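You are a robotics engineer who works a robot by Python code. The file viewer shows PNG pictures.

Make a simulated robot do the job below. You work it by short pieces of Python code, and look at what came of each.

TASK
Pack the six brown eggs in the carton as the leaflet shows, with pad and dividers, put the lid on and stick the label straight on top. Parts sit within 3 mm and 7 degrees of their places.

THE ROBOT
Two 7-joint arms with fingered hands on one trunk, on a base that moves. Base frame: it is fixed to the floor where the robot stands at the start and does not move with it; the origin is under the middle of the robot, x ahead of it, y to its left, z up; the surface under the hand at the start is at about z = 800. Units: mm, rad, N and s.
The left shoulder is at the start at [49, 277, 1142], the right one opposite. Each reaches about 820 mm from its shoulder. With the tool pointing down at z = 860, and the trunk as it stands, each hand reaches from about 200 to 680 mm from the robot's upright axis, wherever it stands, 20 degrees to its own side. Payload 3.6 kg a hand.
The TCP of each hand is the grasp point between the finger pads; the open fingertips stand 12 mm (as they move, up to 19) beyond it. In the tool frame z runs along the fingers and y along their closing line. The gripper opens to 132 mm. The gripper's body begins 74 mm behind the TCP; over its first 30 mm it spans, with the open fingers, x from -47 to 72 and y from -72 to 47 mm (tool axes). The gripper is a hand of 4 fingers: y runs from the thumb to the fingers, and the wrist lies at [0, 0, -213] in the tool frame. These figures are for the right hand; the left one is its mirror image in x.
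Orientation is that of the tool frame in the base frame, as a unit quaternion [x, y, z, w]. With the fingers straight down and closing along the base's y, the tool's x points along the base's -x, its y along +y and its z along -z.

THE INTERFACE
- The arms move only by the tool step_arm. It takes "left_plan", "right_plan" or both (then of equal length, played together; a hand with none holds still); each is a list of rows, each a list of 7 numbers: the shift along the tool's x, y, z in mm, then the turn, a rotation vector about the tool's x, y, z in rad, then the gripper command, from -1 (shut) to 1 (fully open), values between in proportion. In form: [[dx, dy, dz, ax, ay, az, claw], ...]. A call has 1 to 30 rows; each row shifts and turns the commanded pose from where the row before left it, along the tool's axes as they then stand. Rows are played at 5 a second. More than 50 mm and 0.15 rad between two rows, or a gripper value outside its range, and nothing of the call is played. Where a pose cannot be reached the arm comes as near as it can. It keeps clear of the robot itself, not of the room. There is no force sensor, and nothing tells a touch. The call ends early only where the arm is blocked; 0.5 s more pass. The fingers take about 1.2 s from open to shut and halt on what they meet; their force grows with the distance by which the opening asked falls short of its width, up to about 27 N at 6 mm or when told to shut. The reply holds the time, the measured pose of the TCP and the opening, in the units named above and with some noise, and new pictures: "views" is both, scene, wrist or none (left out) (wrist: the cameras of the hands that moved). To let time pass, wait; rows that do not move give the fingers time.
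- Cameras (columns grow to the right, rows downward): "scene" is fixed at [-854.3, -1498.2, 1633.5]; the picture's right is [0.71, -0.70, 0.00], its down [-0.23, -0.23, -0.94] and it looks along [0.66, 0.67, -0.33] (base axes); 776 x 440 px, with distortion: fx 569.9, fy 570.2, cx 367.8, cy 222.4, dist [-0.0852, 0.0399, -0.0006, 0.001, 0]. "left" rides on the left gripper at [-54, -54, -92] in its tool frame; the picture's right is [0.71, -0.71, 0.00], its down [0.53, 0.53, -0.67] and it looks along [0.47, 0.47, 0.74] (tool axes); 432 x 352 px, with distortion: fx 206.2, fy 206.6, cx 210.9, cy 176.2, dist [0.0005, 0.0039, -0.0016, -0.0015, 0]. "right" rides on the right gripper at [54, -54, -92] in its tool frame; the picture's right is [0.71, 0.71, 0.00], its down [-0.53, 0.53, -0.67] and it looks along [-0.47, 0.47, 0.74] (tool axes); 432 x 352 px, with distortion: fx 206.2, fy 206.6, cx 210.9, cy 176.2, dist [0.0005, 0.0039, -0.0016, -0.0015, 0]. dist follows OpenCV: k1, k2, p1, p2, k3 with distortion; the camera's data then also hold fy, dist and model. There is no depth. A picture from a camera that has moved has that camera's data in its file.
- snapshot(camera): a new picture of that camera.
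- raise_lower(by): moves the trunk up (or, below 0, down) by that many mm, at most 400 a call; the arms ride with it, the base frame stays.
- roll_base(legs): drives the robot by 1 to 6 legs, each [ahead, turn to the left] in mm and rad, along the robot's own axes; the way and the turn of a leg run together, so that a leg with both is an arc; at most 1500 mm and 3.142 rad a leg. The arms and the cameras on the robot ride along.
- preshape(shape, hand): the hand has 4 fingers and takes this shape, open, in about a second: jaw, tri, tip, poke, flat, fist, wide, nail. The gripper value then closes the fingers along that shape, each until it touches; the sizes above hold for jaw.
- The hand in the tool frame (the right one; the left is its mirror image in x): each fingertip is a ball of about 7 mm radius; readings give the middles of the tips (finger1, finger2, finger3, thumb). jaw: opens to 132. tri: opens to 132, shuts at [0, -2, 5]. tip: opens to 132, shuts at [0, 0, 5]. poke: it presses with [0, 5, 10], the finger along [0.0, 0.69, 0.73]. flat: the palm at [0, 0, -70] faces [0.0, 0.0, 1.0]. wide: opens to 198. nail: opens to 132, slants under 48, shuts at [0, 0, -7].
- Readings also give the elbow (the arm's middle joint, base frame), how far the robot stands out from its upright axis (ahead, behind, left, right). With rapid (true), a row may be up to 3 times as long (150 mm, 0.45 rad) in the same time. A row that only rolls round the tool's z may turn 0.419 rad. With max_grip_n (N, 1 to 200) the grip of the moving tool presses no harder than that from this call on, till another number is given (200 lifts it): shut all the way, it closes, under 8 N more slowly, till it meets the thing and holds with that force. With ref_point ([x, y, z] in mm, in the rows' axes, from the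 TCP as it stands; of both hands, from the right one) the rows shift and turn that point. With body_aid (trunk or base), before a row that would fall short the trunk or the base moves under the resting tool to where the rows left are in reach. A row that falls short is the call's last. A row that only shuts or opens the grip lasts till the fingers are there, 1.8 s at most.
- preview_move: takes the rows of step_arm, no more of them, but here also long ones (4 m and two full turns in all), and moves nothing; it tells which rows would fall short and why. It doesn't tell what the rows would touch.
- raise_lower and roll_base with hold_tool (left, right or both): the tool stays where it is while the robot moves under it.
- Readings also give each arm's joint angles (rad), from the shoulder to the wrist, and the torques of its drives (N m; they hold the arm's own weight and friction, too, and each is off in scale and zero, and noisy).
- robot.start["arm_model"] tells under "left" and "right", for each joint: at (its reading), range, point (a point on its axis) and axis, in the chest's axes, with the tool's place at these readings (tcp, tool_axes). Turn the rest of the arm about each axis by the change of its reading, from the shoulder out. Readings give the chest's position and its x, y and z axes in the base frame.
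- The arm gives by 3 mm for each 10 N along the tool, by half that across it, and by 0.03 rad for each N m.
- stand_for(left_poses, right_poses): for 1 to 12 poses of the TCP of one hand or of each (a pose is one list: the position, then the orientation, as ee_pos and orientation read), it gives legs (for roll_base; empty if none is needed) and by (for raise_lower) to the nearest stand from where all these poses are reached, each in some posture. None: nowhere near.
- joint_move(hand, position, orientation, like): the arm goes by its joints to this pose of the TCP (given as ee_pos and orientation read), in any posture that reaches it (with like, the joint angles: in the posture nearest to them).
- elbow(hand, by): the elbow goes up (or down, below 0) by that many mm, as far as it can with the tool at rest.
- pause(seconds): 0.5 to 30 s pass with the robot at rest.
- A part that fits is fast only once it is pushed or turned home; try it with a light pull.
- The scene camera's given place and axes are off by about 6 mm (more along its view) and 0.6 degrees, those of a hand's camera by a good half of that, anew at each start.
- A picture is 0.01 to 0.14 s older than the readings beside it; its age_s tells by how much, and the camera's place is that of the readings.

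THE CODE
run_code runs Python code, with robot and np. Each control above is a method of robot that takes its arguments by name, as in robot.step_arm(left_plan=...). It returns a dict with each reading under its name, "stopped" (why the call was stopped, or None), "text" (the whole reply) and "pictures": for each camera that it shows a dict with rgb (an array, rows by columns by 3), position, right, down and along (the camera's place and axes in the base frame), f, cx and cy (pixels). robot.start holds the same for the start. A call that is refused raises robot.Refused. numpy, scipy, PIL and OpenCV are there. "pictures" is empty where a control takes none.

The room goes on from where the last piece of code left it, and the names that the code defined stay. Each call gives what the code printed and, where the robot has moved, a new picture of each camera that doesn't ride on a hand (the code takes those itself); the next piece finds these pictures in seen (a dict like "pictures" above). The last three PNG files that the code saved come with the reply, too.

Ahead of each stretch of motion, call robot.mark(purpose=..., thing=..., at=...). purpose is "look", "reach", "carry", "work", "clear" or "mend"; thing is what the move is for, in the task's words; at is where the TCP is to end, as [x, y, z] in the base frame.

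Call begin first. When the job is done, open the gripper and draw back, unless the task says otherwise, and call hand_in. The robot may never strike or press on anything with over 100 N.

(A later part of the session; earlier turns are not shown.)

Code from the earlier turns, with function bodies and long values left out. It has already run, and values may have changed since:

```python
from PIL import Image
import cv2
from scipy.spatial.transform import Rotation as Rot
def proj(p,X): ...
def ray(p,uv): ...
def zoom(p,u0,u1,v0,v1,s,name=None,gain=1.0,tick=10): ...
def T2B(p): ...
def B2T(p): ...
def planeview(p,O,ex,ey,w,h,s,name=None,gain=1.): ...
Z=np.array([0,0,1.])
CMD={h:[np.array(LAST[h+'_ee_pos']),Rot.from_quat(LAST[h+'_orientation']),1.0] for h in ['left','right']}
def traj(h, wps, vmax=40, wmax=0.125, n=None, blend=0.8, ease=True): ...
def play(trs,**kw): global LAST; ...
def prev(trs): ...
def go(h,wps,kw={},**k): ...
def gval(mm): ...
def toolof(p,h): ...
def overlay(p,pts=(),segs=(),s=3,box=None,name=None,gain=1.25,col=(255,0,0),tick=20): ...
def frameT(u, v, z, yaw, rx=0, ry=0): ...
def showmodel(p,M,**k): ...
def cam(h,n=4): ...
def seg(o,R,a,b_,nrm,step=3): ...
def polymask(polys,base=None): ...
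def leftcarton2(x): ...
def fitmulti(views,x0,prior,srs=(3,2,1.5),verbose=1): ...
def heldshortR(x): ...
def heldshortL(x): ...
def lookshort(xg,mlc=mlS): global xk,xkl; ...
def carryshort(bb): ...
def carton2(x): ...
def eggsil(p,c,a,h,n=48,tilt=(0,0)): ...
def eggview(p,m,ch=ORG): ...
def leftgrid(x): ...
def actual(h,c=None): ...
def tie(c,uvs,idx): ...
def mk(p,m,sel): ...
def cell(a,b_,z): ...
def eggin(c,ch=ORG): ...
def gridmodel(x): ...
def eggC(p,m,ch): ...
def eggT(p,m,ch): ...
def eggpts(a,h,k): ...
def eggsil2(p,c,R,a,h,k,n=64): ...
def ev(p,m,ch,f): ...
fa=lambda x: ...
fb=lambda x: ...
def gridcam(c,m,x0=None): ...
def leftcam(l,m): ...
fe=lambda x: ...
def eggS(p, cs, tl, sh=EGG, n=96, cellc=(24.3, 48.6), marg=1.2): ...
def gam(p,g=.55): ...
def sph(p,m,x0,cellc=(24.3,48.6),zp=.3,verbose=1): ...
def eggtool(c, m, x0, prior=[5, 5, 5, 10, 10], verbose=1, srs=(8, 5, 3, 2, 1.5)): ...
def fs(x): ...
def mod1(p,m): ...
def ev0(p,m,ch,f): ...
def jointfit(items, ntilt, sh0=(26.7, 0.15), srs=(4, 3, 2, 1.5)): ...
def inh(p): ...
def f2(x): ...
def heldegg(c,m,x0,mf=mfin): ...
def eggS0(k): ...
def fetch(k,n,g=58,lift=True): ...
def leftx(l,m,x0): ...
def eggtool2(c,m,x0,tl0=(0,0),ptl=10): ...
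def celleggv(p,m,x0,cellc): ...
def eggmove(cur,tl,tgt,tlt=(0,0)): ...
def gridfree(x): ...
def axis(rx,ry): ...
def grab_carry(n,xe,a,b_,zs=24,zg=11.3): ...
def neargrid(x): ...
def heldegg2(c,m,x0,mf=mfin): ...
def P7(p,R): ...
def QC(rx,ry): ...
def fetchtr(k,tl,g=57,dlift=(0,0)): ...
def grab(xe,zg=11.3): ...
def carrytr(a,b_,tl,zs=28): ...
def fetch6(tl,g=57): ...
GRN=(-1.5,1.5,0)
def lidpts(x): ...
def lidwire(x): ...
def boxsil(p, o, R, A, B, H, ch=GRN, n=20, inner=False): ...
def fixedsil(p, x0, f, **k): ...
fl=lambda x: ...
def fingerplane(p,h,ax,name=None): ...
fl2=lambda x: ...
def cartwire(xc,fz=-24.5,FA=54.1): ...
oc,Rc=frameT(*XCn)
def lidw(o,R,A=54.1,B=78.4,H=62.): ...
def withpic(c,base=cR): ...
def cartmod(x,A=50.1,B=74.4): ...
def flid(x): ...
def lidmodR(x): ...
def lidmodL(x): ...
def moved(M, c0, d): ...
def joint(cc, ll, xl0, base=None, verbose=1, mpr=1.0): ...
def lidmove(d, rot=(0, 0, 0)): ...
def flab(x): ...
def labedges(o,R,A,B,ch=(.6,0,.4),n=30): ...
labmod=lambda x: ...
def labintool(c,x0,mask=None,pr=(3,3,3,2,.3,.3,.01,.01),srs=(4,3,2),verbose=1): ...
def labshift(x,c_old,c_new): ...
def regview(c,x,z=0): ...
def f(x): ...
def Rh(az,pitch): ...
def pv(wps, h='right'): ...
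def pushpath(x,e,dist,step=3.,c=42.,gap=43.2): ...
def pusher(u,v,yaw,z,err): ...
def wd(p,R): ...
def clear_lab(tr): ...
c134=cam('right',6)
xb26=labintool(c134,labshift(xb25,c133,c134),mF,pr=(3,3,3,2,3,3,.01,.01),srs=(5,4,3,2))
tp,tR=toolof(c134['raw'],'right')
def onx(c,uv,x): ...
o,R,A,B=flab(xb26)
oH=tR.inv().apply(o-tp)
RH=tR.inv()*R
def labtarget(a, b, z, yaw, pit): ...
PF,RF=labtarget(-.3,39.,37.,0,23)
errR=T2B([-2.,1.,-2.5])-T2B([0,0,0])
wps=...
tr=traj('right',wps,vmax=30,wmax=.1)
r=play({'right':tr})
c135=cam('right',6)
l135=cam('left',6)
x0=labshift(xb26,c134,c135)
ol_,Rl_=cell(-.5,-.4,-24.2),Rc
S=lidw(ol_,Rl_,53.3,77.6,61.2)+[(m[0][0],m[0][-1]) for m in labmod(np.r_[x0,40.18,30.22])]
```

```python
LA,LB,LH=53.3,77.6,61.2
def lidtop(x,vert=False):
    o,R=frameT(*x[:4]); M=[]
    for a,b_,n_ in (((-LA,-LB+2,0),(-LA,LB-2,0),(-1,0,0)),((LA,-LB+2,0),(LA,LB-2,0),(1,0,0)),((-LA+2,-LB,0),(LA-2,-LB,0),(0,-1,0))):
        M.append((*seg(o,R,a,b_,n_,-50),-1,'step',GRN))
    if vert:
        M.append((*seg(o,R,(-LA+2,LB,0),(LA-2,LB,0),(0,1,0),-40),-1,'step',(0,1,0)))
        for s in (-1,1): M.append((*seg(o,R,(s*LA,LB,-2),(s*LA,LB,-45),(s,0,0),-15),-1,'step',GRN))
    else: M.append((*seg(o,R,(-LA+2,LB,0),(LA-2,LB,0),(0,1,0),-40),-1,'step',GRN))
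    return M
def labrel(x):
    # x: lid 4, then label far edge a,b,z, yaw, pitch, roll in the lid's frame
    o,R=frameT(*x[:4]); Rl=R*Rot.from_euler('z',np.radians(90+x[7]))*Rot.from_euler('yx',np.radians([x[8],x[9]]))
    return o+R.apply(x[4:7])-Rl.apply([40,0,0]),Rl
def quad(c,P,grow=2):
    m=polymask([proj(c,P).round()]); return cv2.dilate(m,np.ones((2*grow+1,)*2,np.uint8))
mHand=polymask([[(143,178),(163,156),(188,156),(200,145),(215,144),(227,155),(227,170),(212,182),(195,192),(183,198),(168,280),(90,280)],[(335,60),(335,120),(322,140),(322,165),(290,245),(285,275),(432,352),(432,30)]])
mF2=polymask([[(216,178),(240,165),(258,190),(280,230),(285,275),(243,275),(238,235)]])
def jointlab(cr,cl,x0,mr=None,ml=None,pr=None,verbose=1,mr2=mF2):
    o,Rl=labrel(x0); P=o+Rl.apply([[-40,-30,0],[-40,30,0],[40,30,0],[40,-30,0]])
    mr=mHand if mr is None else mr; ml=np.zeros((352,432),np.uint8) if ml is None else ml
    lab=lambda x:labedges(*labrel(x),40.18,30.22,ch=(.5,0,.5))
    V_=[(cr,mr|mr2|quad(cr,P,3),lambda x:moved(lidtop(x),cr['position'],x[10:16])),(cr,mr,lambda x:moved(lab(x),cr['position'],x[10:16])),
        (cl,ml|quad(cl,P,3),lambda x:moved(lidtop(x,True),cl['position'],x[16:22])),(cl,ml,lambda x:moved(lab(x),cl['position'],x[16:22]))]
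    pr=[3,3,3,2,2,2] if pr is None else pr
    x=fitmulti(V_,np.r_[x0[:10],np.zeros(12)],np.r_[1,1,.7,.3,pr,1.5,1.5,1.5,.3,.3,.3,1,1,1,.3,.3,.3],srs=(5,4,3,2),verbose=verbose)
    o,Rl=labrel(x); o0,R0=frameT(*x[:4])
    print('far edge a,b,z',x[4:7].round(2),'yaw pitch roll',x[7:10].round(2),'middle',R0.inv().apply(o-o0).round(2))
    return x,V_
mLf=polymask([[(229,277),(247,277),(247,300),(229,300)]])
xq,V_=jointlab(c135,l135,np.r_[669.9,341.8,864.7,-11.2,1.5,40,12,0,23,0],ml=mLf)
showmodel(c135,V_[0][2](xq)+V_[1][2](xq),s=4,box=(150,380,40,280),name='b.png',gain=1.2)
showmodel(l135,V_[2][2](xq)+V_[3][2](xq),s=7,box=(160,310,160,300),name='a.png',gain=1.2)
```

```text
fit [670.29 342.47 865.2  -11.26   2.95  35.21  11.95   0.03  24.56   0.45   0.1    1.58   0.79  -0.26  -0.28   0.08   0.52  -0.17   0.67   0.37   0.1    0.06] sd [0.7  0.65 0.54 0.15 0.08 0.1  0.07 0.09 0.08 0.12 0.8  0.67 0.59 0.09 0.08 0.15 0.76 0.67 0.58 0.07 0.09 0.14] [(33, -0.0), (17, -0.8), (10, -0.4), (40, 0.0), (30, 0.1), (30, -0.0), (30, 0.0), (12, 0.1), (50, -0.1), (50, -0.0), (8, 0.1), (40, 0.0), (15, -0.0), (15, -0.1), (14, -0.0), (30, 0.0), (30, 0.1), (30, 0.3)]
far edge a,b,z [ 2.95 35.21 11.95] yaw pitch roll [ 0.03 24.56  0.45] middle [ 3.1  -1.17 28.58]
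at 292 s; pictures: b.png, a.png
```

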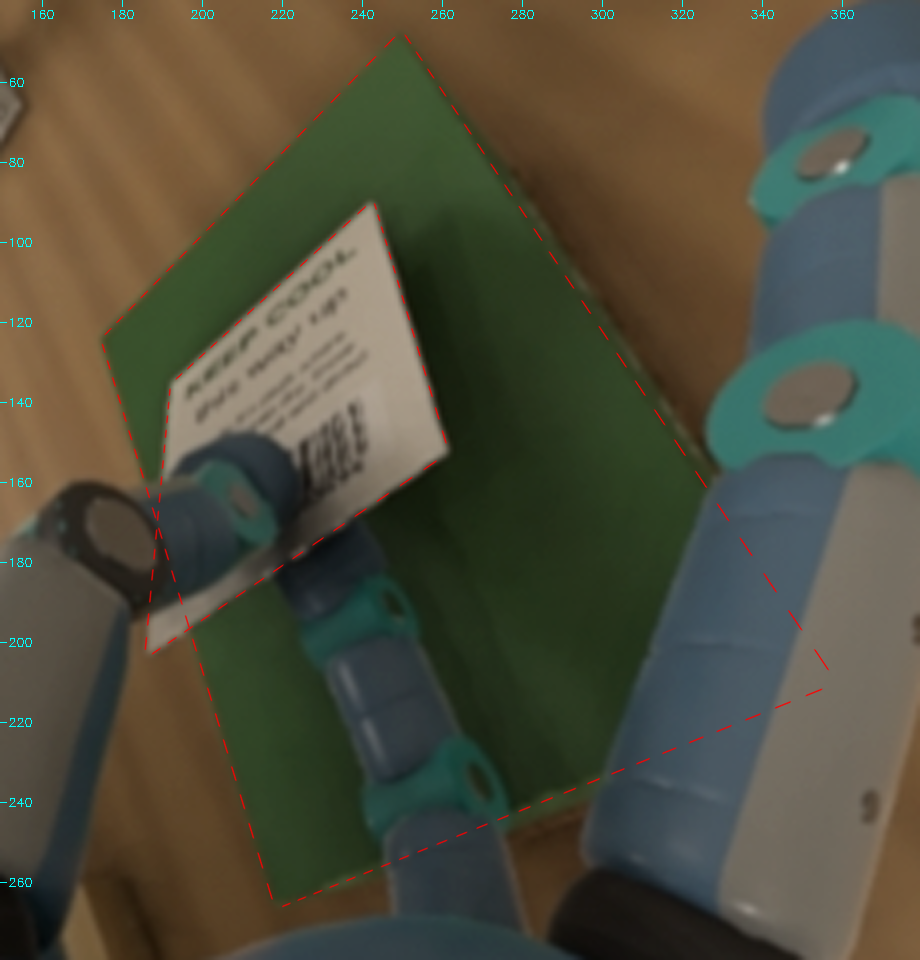

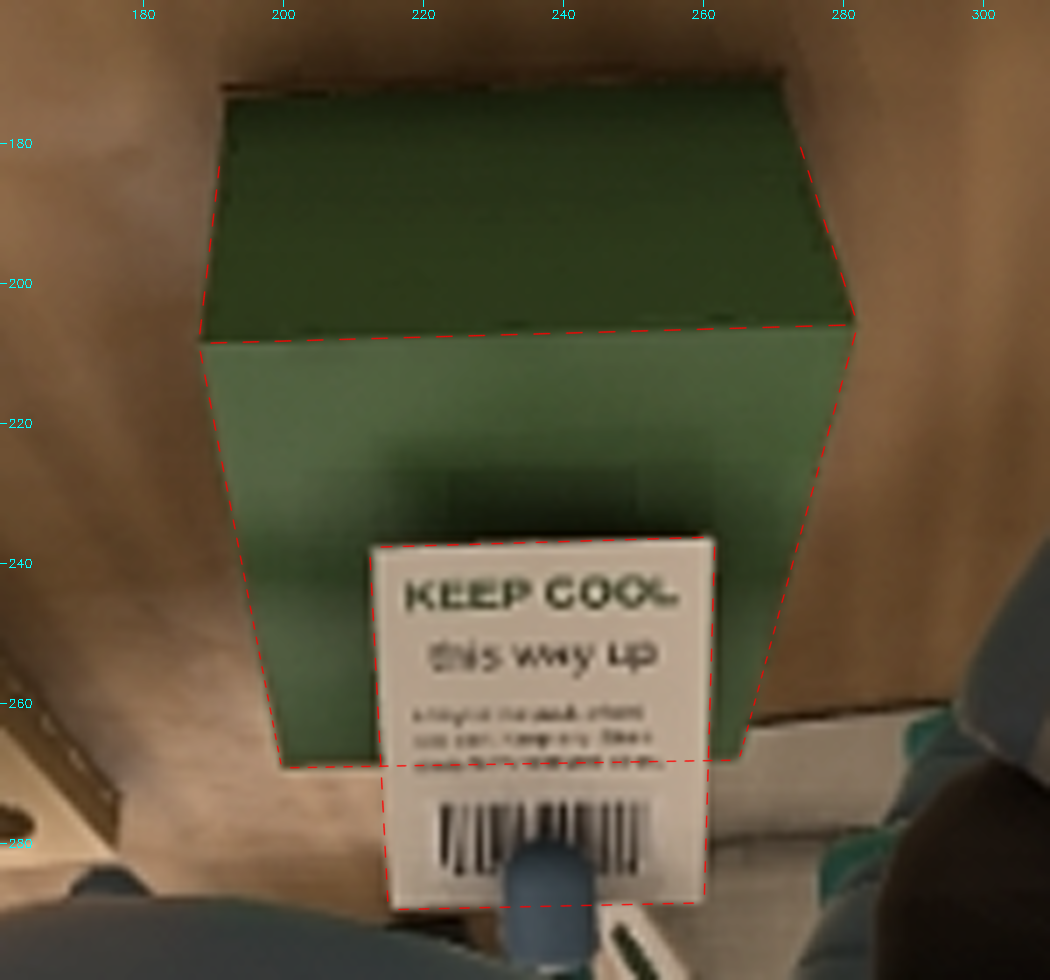

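```python
p_,R_,g_=CMD['right']
r=go('right',[(p_+Rc.apply([-2.95,4.3,-9]),None,None)],n=4)
c136=cam('right',6); l136=cam('left',6)
mLf=polymask([[(227,269),(245,269),(245,300),(227,300)]])
x0=xq[:10].copy(); x0[4:7]=[0,39.5,3]
xq2,V_=jointlab(c136,l136,x0,ml=mLf)
showmodel(c136,V_[0][2](xq2)+V_[1][2](xq2),s=4,box=(150,380,40,280),name='b.png',gain=1.2)
showmodel(l136,V_[2][2](xq2)+V_[3][2](xq2),s=7,box=(160,310,160,300),name='a.png',gain=1.2)
```

```text
right t 293.2 T [665.6 318.5 900.4] err [-0.2  0.9 -1.3] rot [ 0.2  0.2 -0. ] gap 0.1 q [0.88, 0.684, -1.218, 1.393, -0.883, 0.496, -1.321] elbow [ 439.  -63. 1099.]
fit [670.9  342.71 865.51 -11.16  -0.95  39.78   3.03  -0.33  24.27   0.01   0.31   1.51   0.6   -0.34   0.01   0.34   0.51  -0.61   0.34   0.43   0.26   0.01] sd [0.69 0.65 0.54 0.15 0.08 0.09 0.06 0.09 0.08 0.11 0.79 0.67 0.58 0.08 0.07 0.15 0.76 0.67 0.58 0.07 0.09 0.15] [(33, 0.0), (35, -0.4), (11, 0.6), (40, 0.0), (30, -0.0), (30, 0.0), (30, 0.1), (11, -0.0), (50, -0.1), (50, 0.0), (9, -0.0), (40, 0.1), (15, -0.1), (15, -0.0), (17, 0.0), (30, -0.0), (30, -0.0), (27, 0.3)]
far edge a,b,z [-0.95 39.78  3.03] yaw pitch roll [-0.33 24.27  0.01] middle [-1.16  3.32 19.47]
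at 293 s; pictures: scene, b.png, a.png
```

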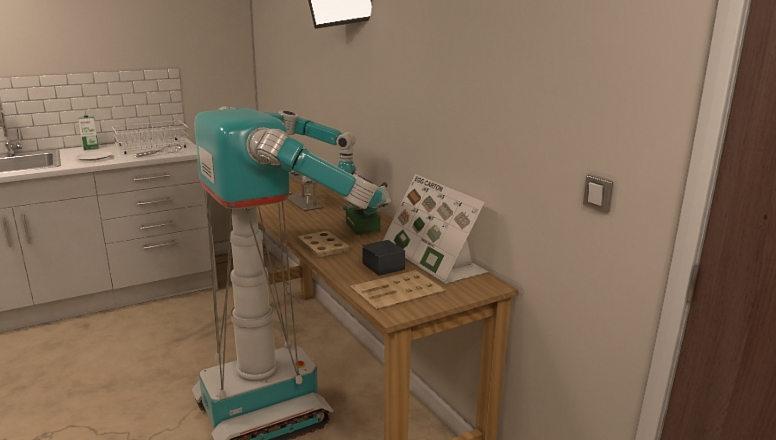

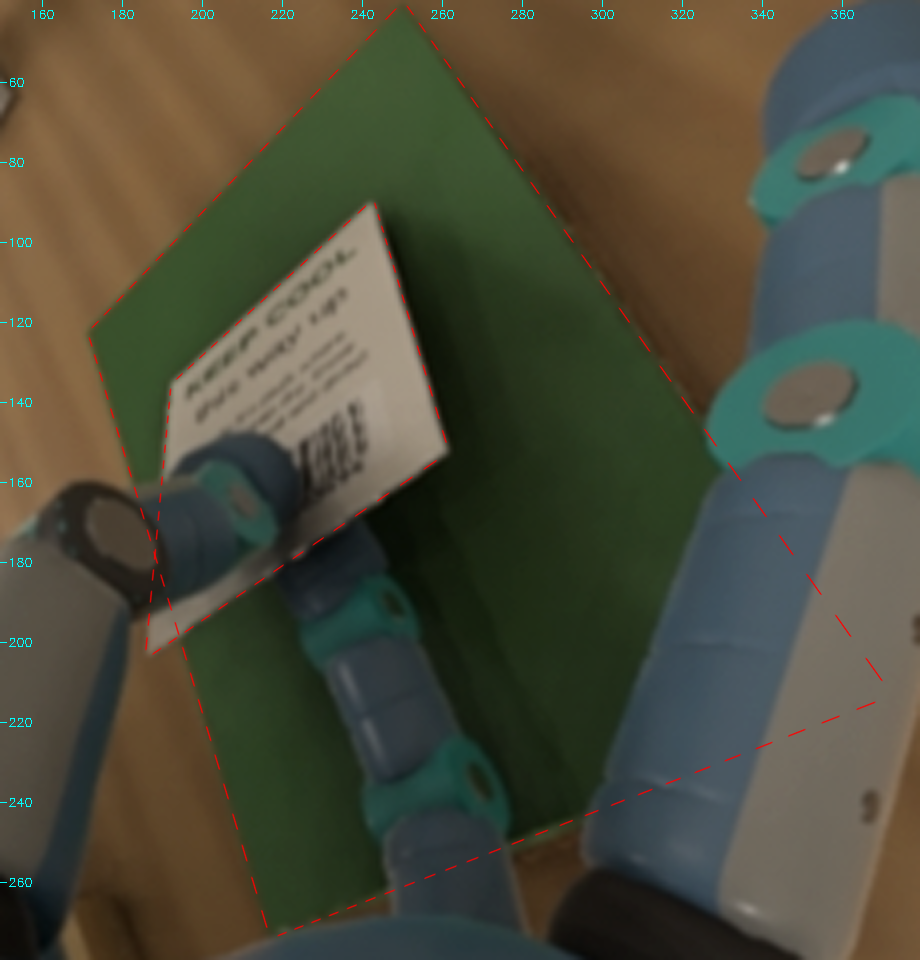

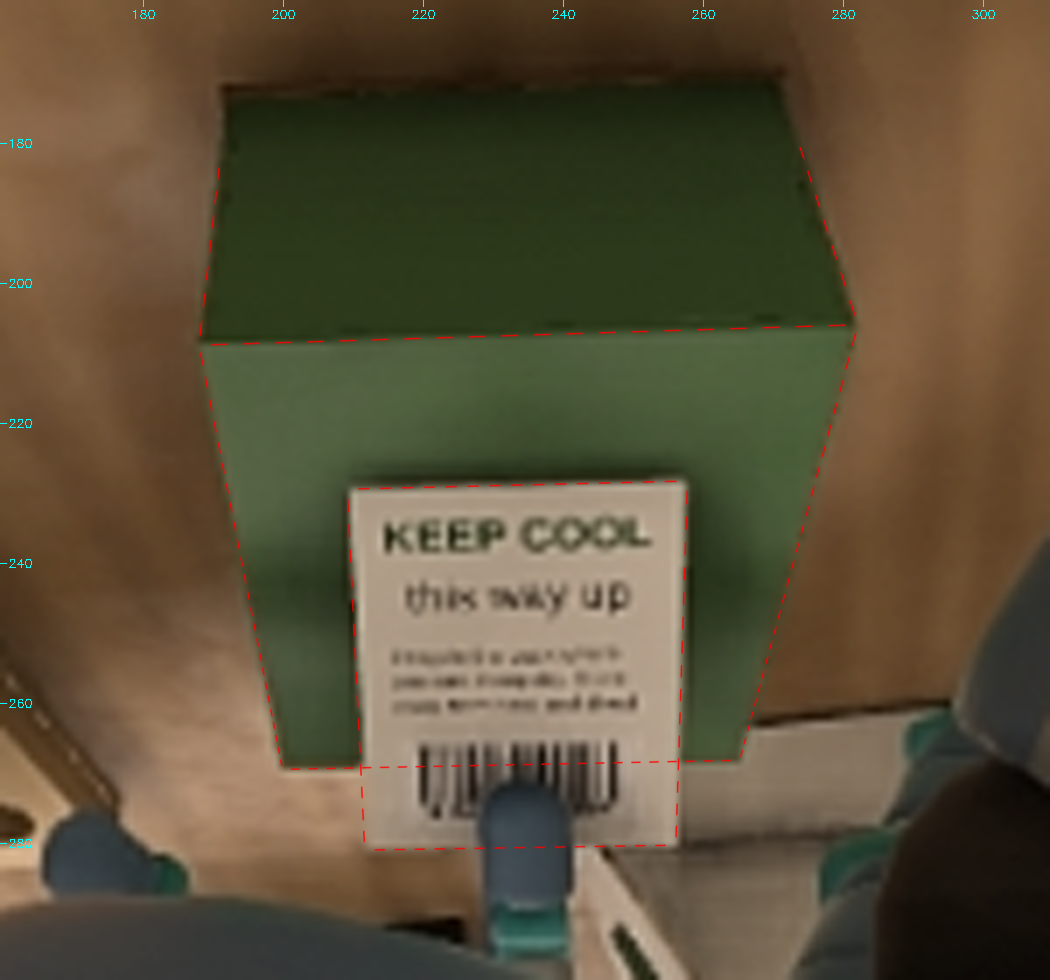

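```python
p_,R_,g_=CMD['right']
r=go('right',[(p_+Rc.apply([1.1,-.5,-3.6]),None,None)],n=3)
c137=cam('right',6); l137=cam('left',6)
mLf=polymask([[(227,266),(245,266),(245,300),(227,300)]])
x0=xq2[:10].copy(); x0[4:7]=[0,39.5,.5]
xq3,V_=jointlab(c137,l137,x0,ml=mLf,verbose=0)
showmodel(l137,V_[2][2](xq3)+V_[3][2](xq3),s=7,box=(160,310,160,300),name='a.png',gain=1.2)
```

```text
right t 294.0 T [665.5 316.5 896.5] err [-1.2 -0.4 -1.6] rot [ 0.3  0.1 -0.1] gap 0.1 q [0.869, 0.675, -1.21, 1.377, -0.88, 0.506, -1.337] elbow [ 441.  -63. 1097.]
far edge a,b,z [-0.33 39.26  0.83] yaw pitch roll [ 0.16 23.13  0.03] middle [-0.22  2.47 16.54]
at 294 s; pictures: scene, a.png
```

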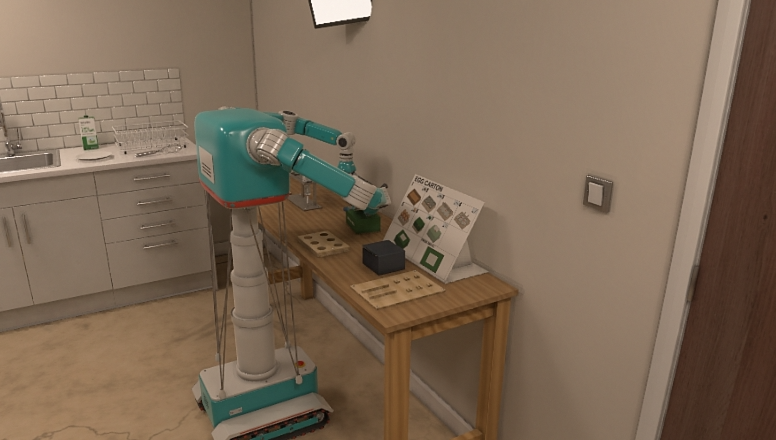

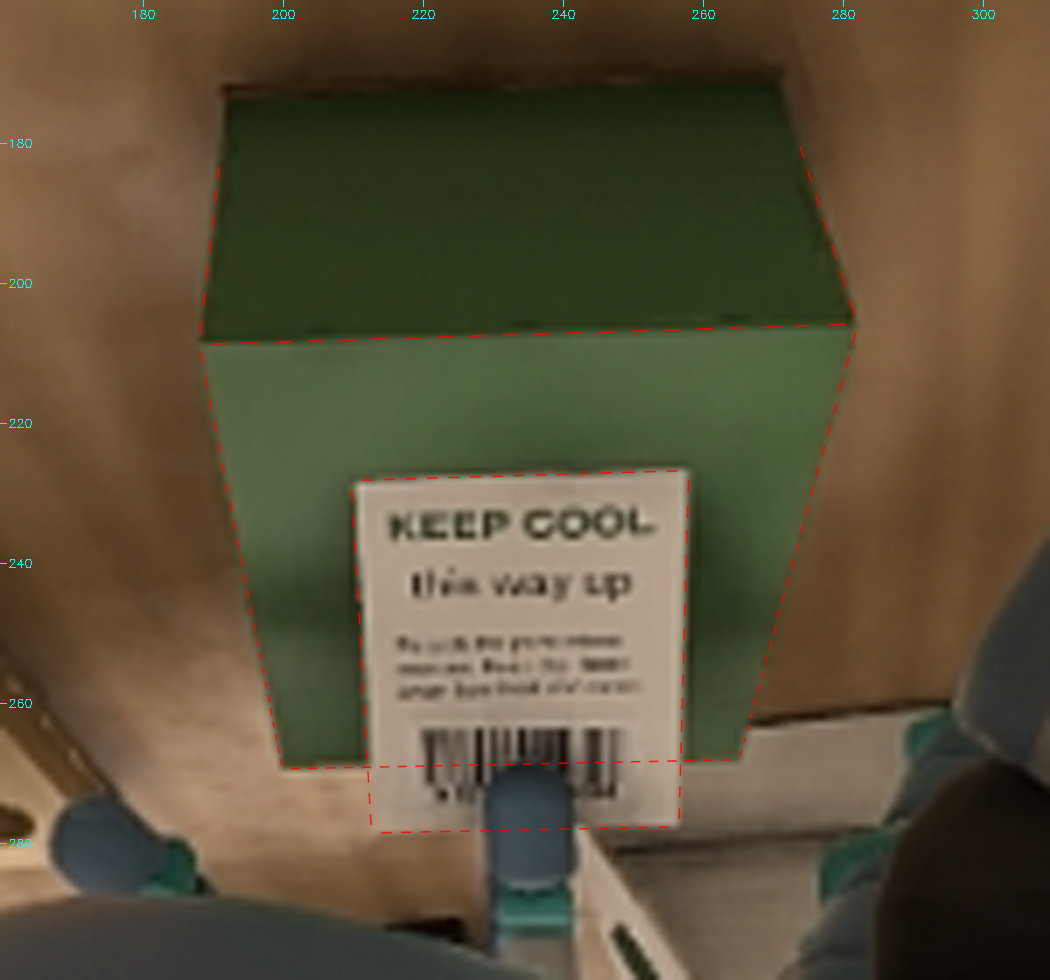

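```python
p_,R_,g_=CMD['right']
robot.mark(purpose='clear',thing='label',at=[float(v) for v in p_+Rc.apply([0,-38,0])])
r=play({'right':[(p_,R_,gval(10))]})
print(r['right_fingertips'])
c138=cam('right',4); l138=cam('left',4)
x0=xq3[:10].copy(); x0[8]=19
mLf=polymask([[(227,266),(245,266),(245,300),(227,300)]])
xq4,V_=jointlab(c138,l138,x0,ml=mLf,verbose=0)
showmodel(c138,V_[0][2](xq4)+V_[1][2](xq4),s=4,box=(150,380,40,280),name='b.png',gain=1.2)
showmodel(l138,V_[2][2](xq4)+V_[3][2](xq4),s=7,box=(160,310,160,300),name='a.png',gain=1.2)
```

```text
right t 295.7 T [665.8 316.3 896.6] err [-0.9 -0.6 -1.5] rot [ 0.3  0.1 -0.1] gap 8.6 q [0.869, 0.677, -1.21, 1.377, -0.88, 0.506, -1.337] elbow [ 441.  -63. 1097.]
[[95.2, 0.5, -9.5], [-0.1, 11.0, 5.5], [-94.3, -0.6, -8.8], [0.0, -12.5, 5.9]]
far edge a,b,z [ 0.12 39.36  0.76] yaw pitch roll [-0.18 20.81  0.16] middle [ 0.04  1.97 14.96]
at 296 s; pictures: scene, b.png, a.png
```

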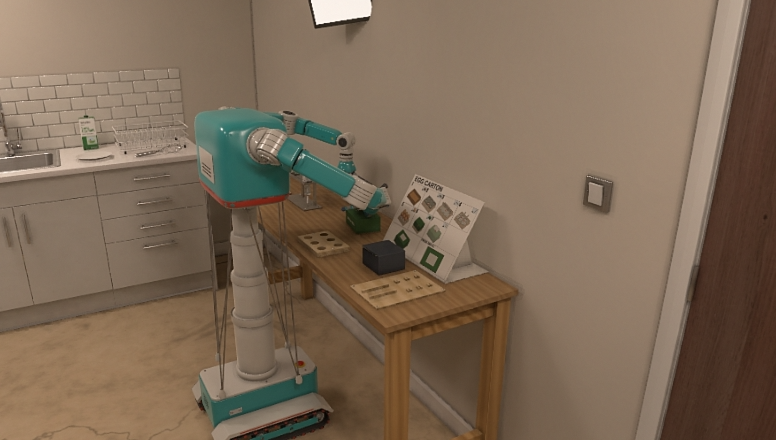

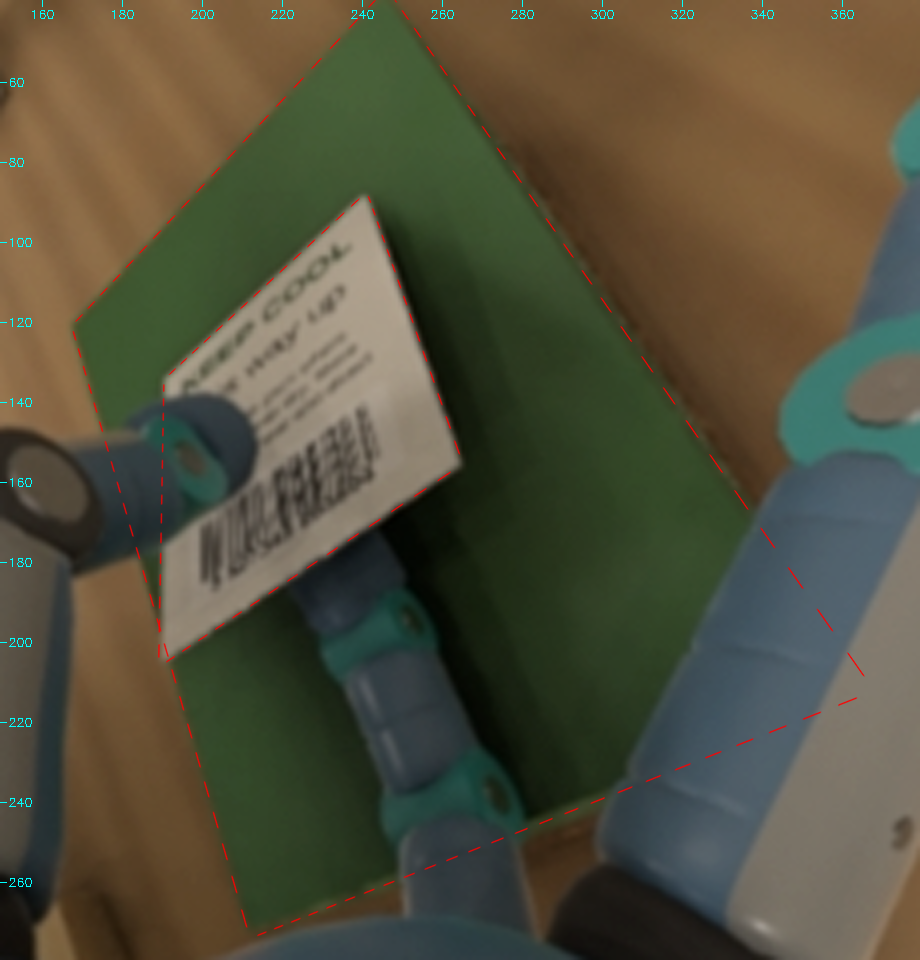

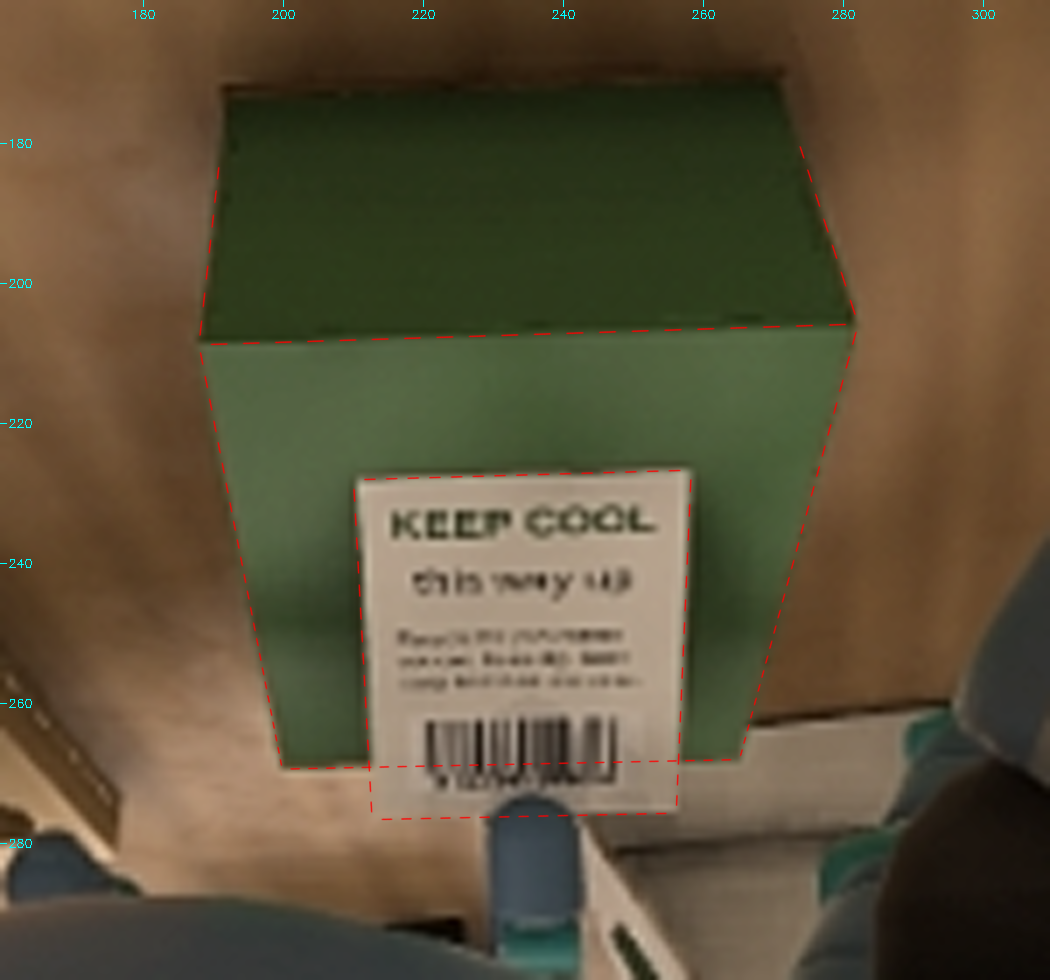

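```python
p_,R_,g_=CMD['right']
tr=[(p_+Rc.apply([0,b_,z_]),R_,g_) for b_,z_ in ((-3,-1.5),(-11,-3.3),(-23,-3.6),(-33,-3),(-37,-2))]
r=play({'right':tr})
c139=cam('right',6); l139=cam('left',6)
x0=xq4[:10].copy(); x0[8]=0; x0[5]=40
S=[(m[0][0],m[0][-1]) for m in labedges(*labrel(x0),40.18,30.22)]
overlay(c139,segs=S,s=4,box=(130,380,0,260),name='b.png',gain=1.3)
overlay(l139,segs=S,s=7,box=(160,310,160,300),name='a.png',gain=1.2)
```

```text
right t 297.1 T [658.5 280.8 895.2] err [-1.   0.2 -0.9] rot [ 0.3  0.1 -0.1] gap 8.1 q [0.81, 0.754, -1.164, 1.419, -0.862, 0.55, -1.388] elbow [ 422.  -85. 1093.]
at 297 s; pictures: scene, b.png, a.png
```

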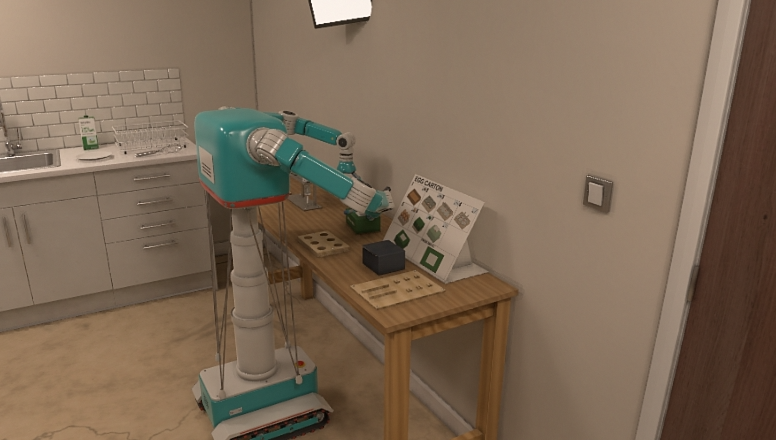

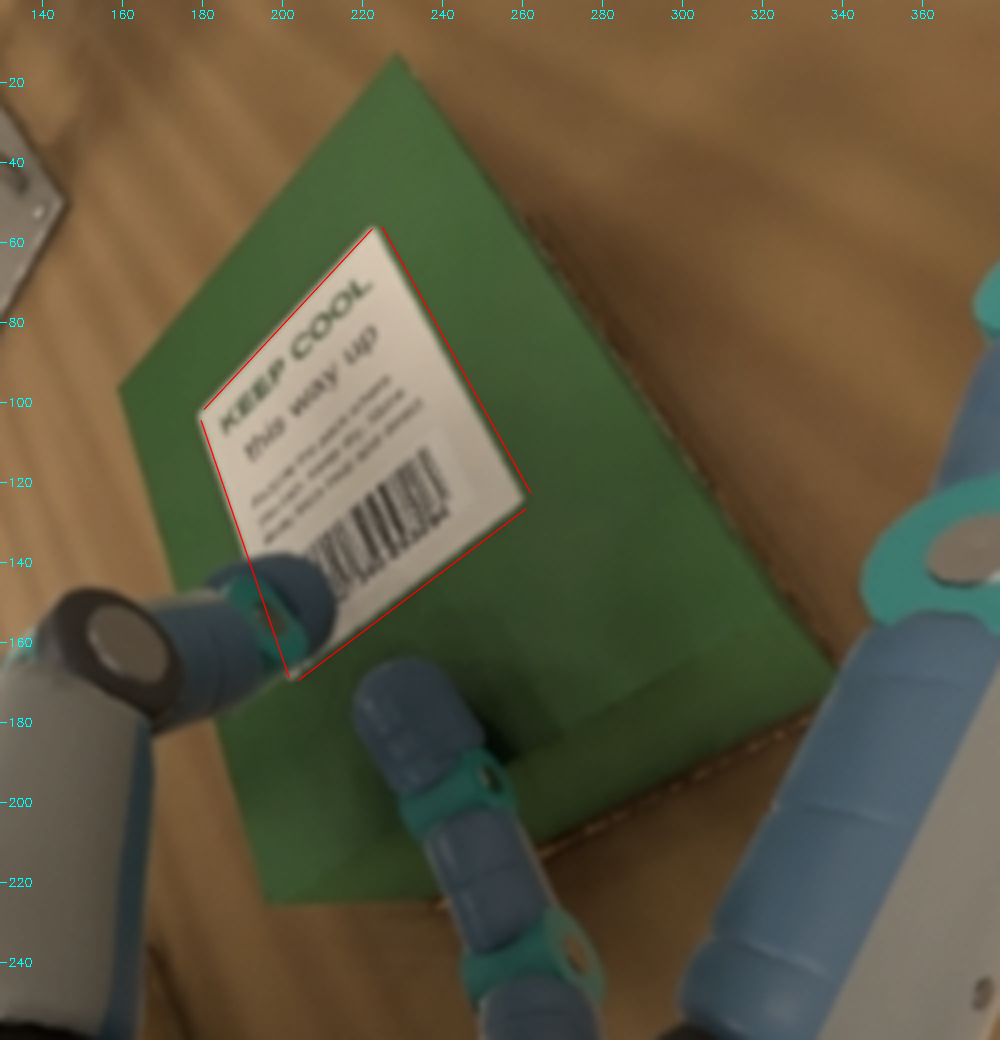

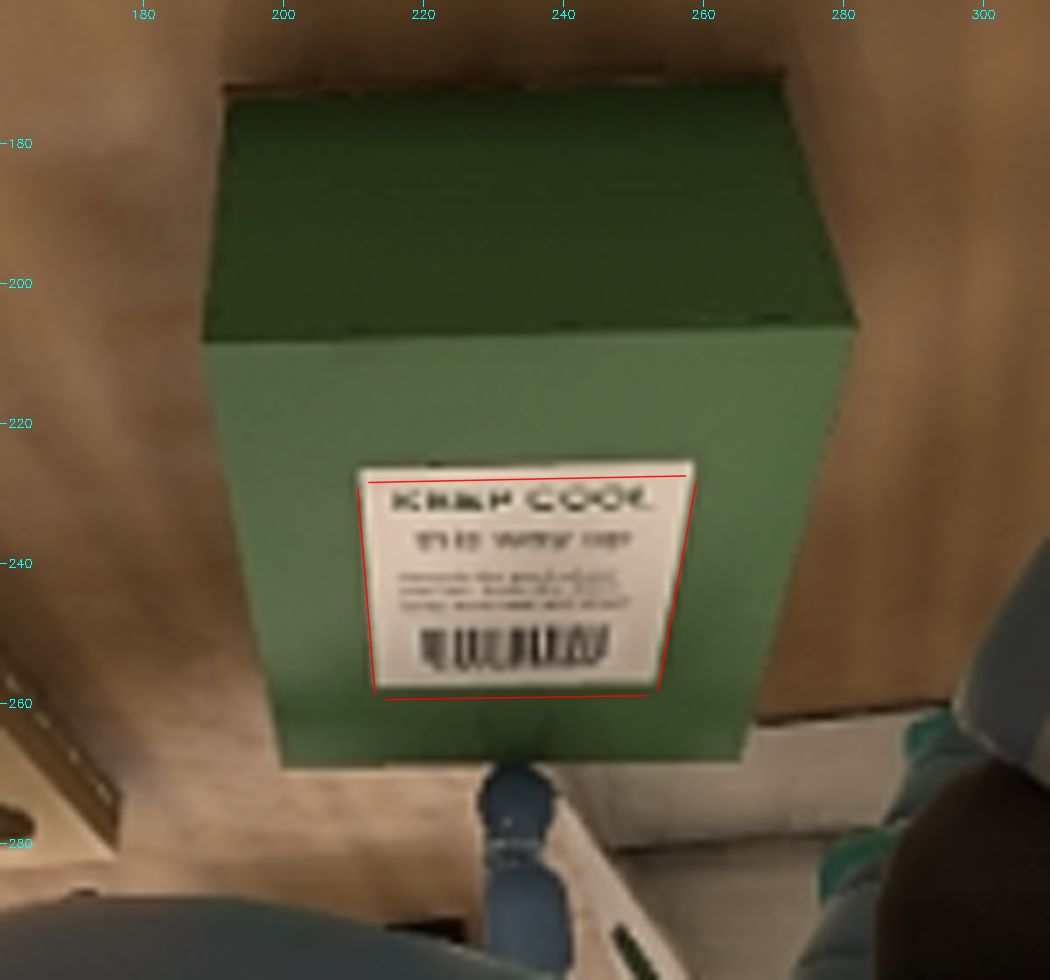

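```python
mHand2=polymask([[(130,160),(148,143),(180,143),(190,136),(205,135),(216,145),(216,160),(205,170),(185,182),(168,190),(160,280),(90,280)],[(370,60),(360,120),(342,135),(342,160),(296,245),(296,275),(432,352),(432,30)]])
mF3=polymask([[(214,170),(235,160),(262,190),(282,240),(285,275),(243,275),(240,230)]])
mLf=polymask([[(226,265),(242,265),(242,300),(226,300)]])
x0[6]=.6; x0[7]=0; x0[9]=0; x0[5]=41
xq5,V_=jointlab(c139,l139,x0,mr=mHand2,ml=mLf,mr2=mF3,pr=[3,3,3,2,2,2])
xq5b,V_=jointlab(c139,l139,x0,mr=mHand2,ml=mLf,mr2=mF3,pr=[3,3,.01,2,.01,.01])
def topview(c,x,d,name=None,s=5):
    o,R=frameT(*x[:4]); Q=Rot.from_rotvec(np.radians(d[3:6])); c0=c['position']
    f=lambda P:c0+Q.apply(P-c0)+d[:3]
    O=f(o+R.apply([65,90,0.3])); return planeview(c,O,-Q.apply(R.apply([0,1,0])),-Q.apply(R.apply([1,0,0])),180,130,s,name,1.4)
ims=[topview(c139,xq5b,xq5b[10:16]),topview(l139,xq5b,xq5b[16:22])]
for im in ims:
    for (A_,B_) in ((LA,LB),(30,40)): cv2.rectangle(im,(int(round((90-B_)*5)),int(round((65-A_)*5))),(int(round((90+B_)*5)),int(round((65+A_)*5))),(255,0,0),1)
Image.fromarray(np.vstack(ims)).save('a.png')
```

```text
fit [671.28 342.88 866.18 -11.11   0.45  42.11   0.69  -0.66  -0.06  -0.36  -0.25   1.08   0.83  -0.47   0.2    0.35   0.15  -0.73   0.03   0.46   0.2   -0.05] sd [0.68 0.65 0.54 0.14 0.08 0.08 0.06 0.09 0.07 0.14 0.83 0.66 0.59 0.07 0.07 0.15 0.77 0.67 0.56 0.06 0.08 0.14] [(35, 0.1), (50, -0.2), (8, -0.1), (40, -0.0), (21, -0.0), (30, -0.0), (30, 0.2), (16, 0.1), (50, -0.1), (50, 0.0), (37, -0.0), (40, -0.0), (15, 0.1), (15, 0.1), (30, 0.0), (30, 0.0), (30, -0.1), (30, 0.7)]
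far edge a,b,z [ 0.45 42.11  0.69] yaw pitch roll [-0.66 -0.06 -0.36] middle [-0.01  2.11  0.65]
fit [671.2  342.89 866.21 -11.11   0.5   42.16   0.6   -0.68  -0.    -0.    -0.37   1.13   1.    -0.53   0.12   0.35   0.13  -0.73   0.01   0.45   0.17  -0.05] sd [0.68 0.64 0.54 0.14 0.09 0.08 0.01 0.1  0.01 0.01 0.83 0.66 0.58 0.07 0.07 0.15 0.77 0.67 0.56 0.05 0.08 0.14] [(35, 0.0), (50, -0.2), (8, -0.1), (40, -0.0), (21, -0.0), (30, -0.0), (30, 0.3), (16, 0.2), (50, -0.1), (50, 0.1), (37, -0.0), (40, -0.0), (15, 0.0), (15, 0.1), (30, 0.0), (30, 0.0), (30, -0.2), (30, 0.7)]
far edge a,b,z [ 0.5  42.16  0.6 ] yaw pitch roll [-0.68 -0.   -0.  ] middle [0.03 2.16 0.6 ]
at 297 s; pictures: a.png
```

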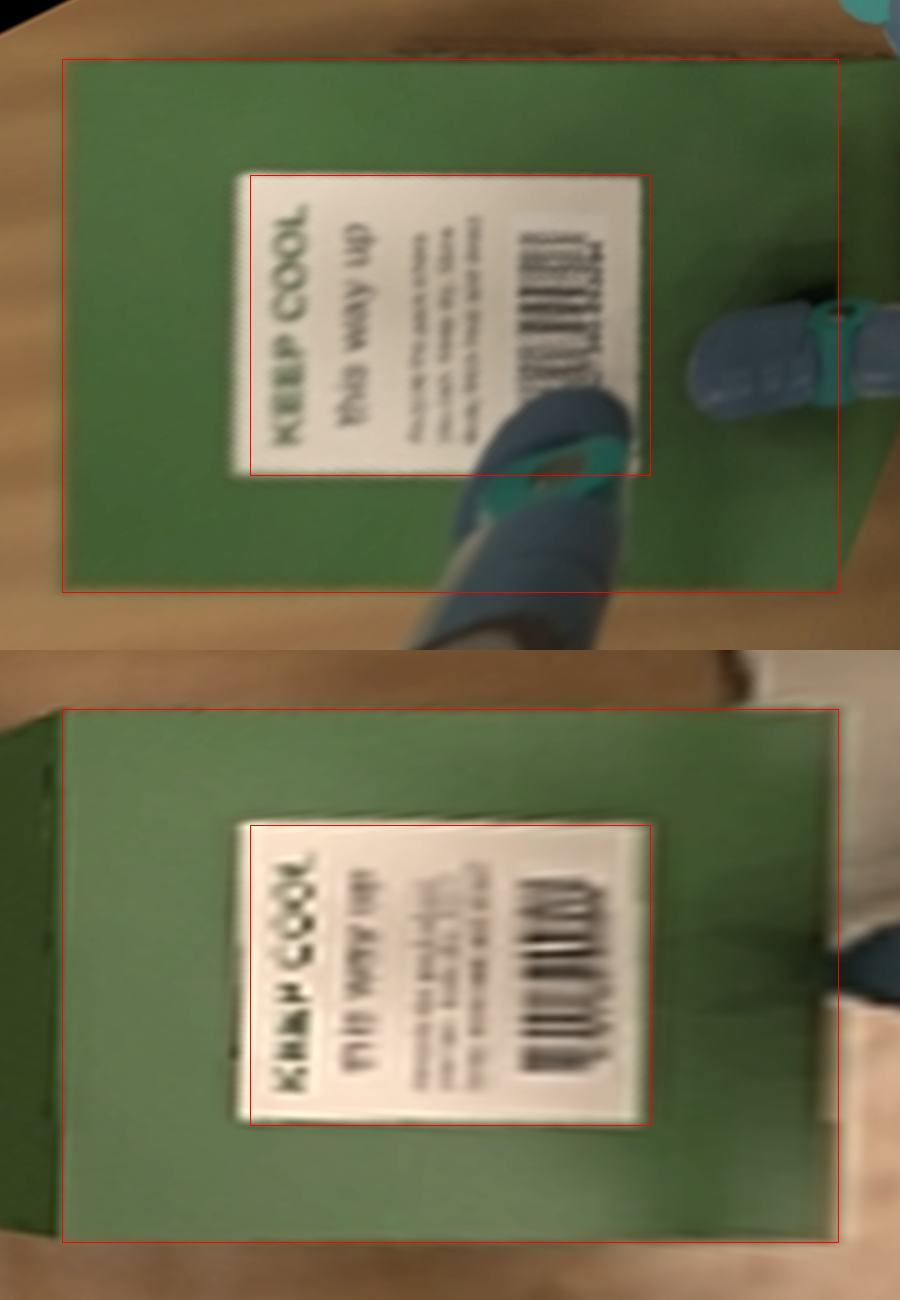

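```python
RP=Rh(78.8,72); zp=RP.apply([0,0,1])
errR=T2B([-1.,0.2,-1.2])-T2B([0,0,0])
def padpose(a,b,h,R_=RP):
    # finger 2's tip middle at (a,b), h above the lid's top
    return cell(a-.4,b-.4,37+h)-R_.apply([0,5.5,5])-errR
p_,R_,g_=CMD['right']
PHV=padpose(0,8,24)
robot.mark(purpose='reach',thing='label',at=[float(v) for v in padpose(0,2,9)])
tr=traj('right',[(p_+Rc.apply([0,22,14]),Rh(78.8,45),-1.),(PHV,RP,-1.)],vmax=20,wmax=.12)
prev({'right':tr})
r=play({'right':tr},max_grip_n=12)
print(r['right_fingertips'])
c140=cam('right',6); l140=cam('left',6)
S=[(m[0][0],m[0][-1]) for m in labedges(*labrel(xq5b),40.18,30.22)+lidtop(xq5b)]
overlay(c140,segs=S,s=3,name='b.png',gain=1.3)
overlay(l140,segs=S,s=7,box=(160,310,160,300),name='a.png',gain=1.2)
```

```text
9 every row is in reach
right fingertips at the last pose, as now bent (base frame): [[829.0, 105.0, 904.0], [741.0, 143.0, 886.0], [659.0, 193.0, 905.0], [751.0, 163.0, 893.0]]
right t 299.4 T [672.5 352.3 895.3] err [-0.7 -0.6 -1.1] rot [ 0.2  0.  -0.1] gap 0.0 q [1.583, 0.386, -1.902, 1.251, -1.18, 0.684, -0.365] elbow [ 520.   84. 1252.]
[[80.3, 0.0, 2.6], [-0.5, 3.6, 4.7], [-81.2, 0.0, 1.6], [0.0, -2.7, 5.0]]
at 299 s; pictures: scene, b.png, a.png
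```

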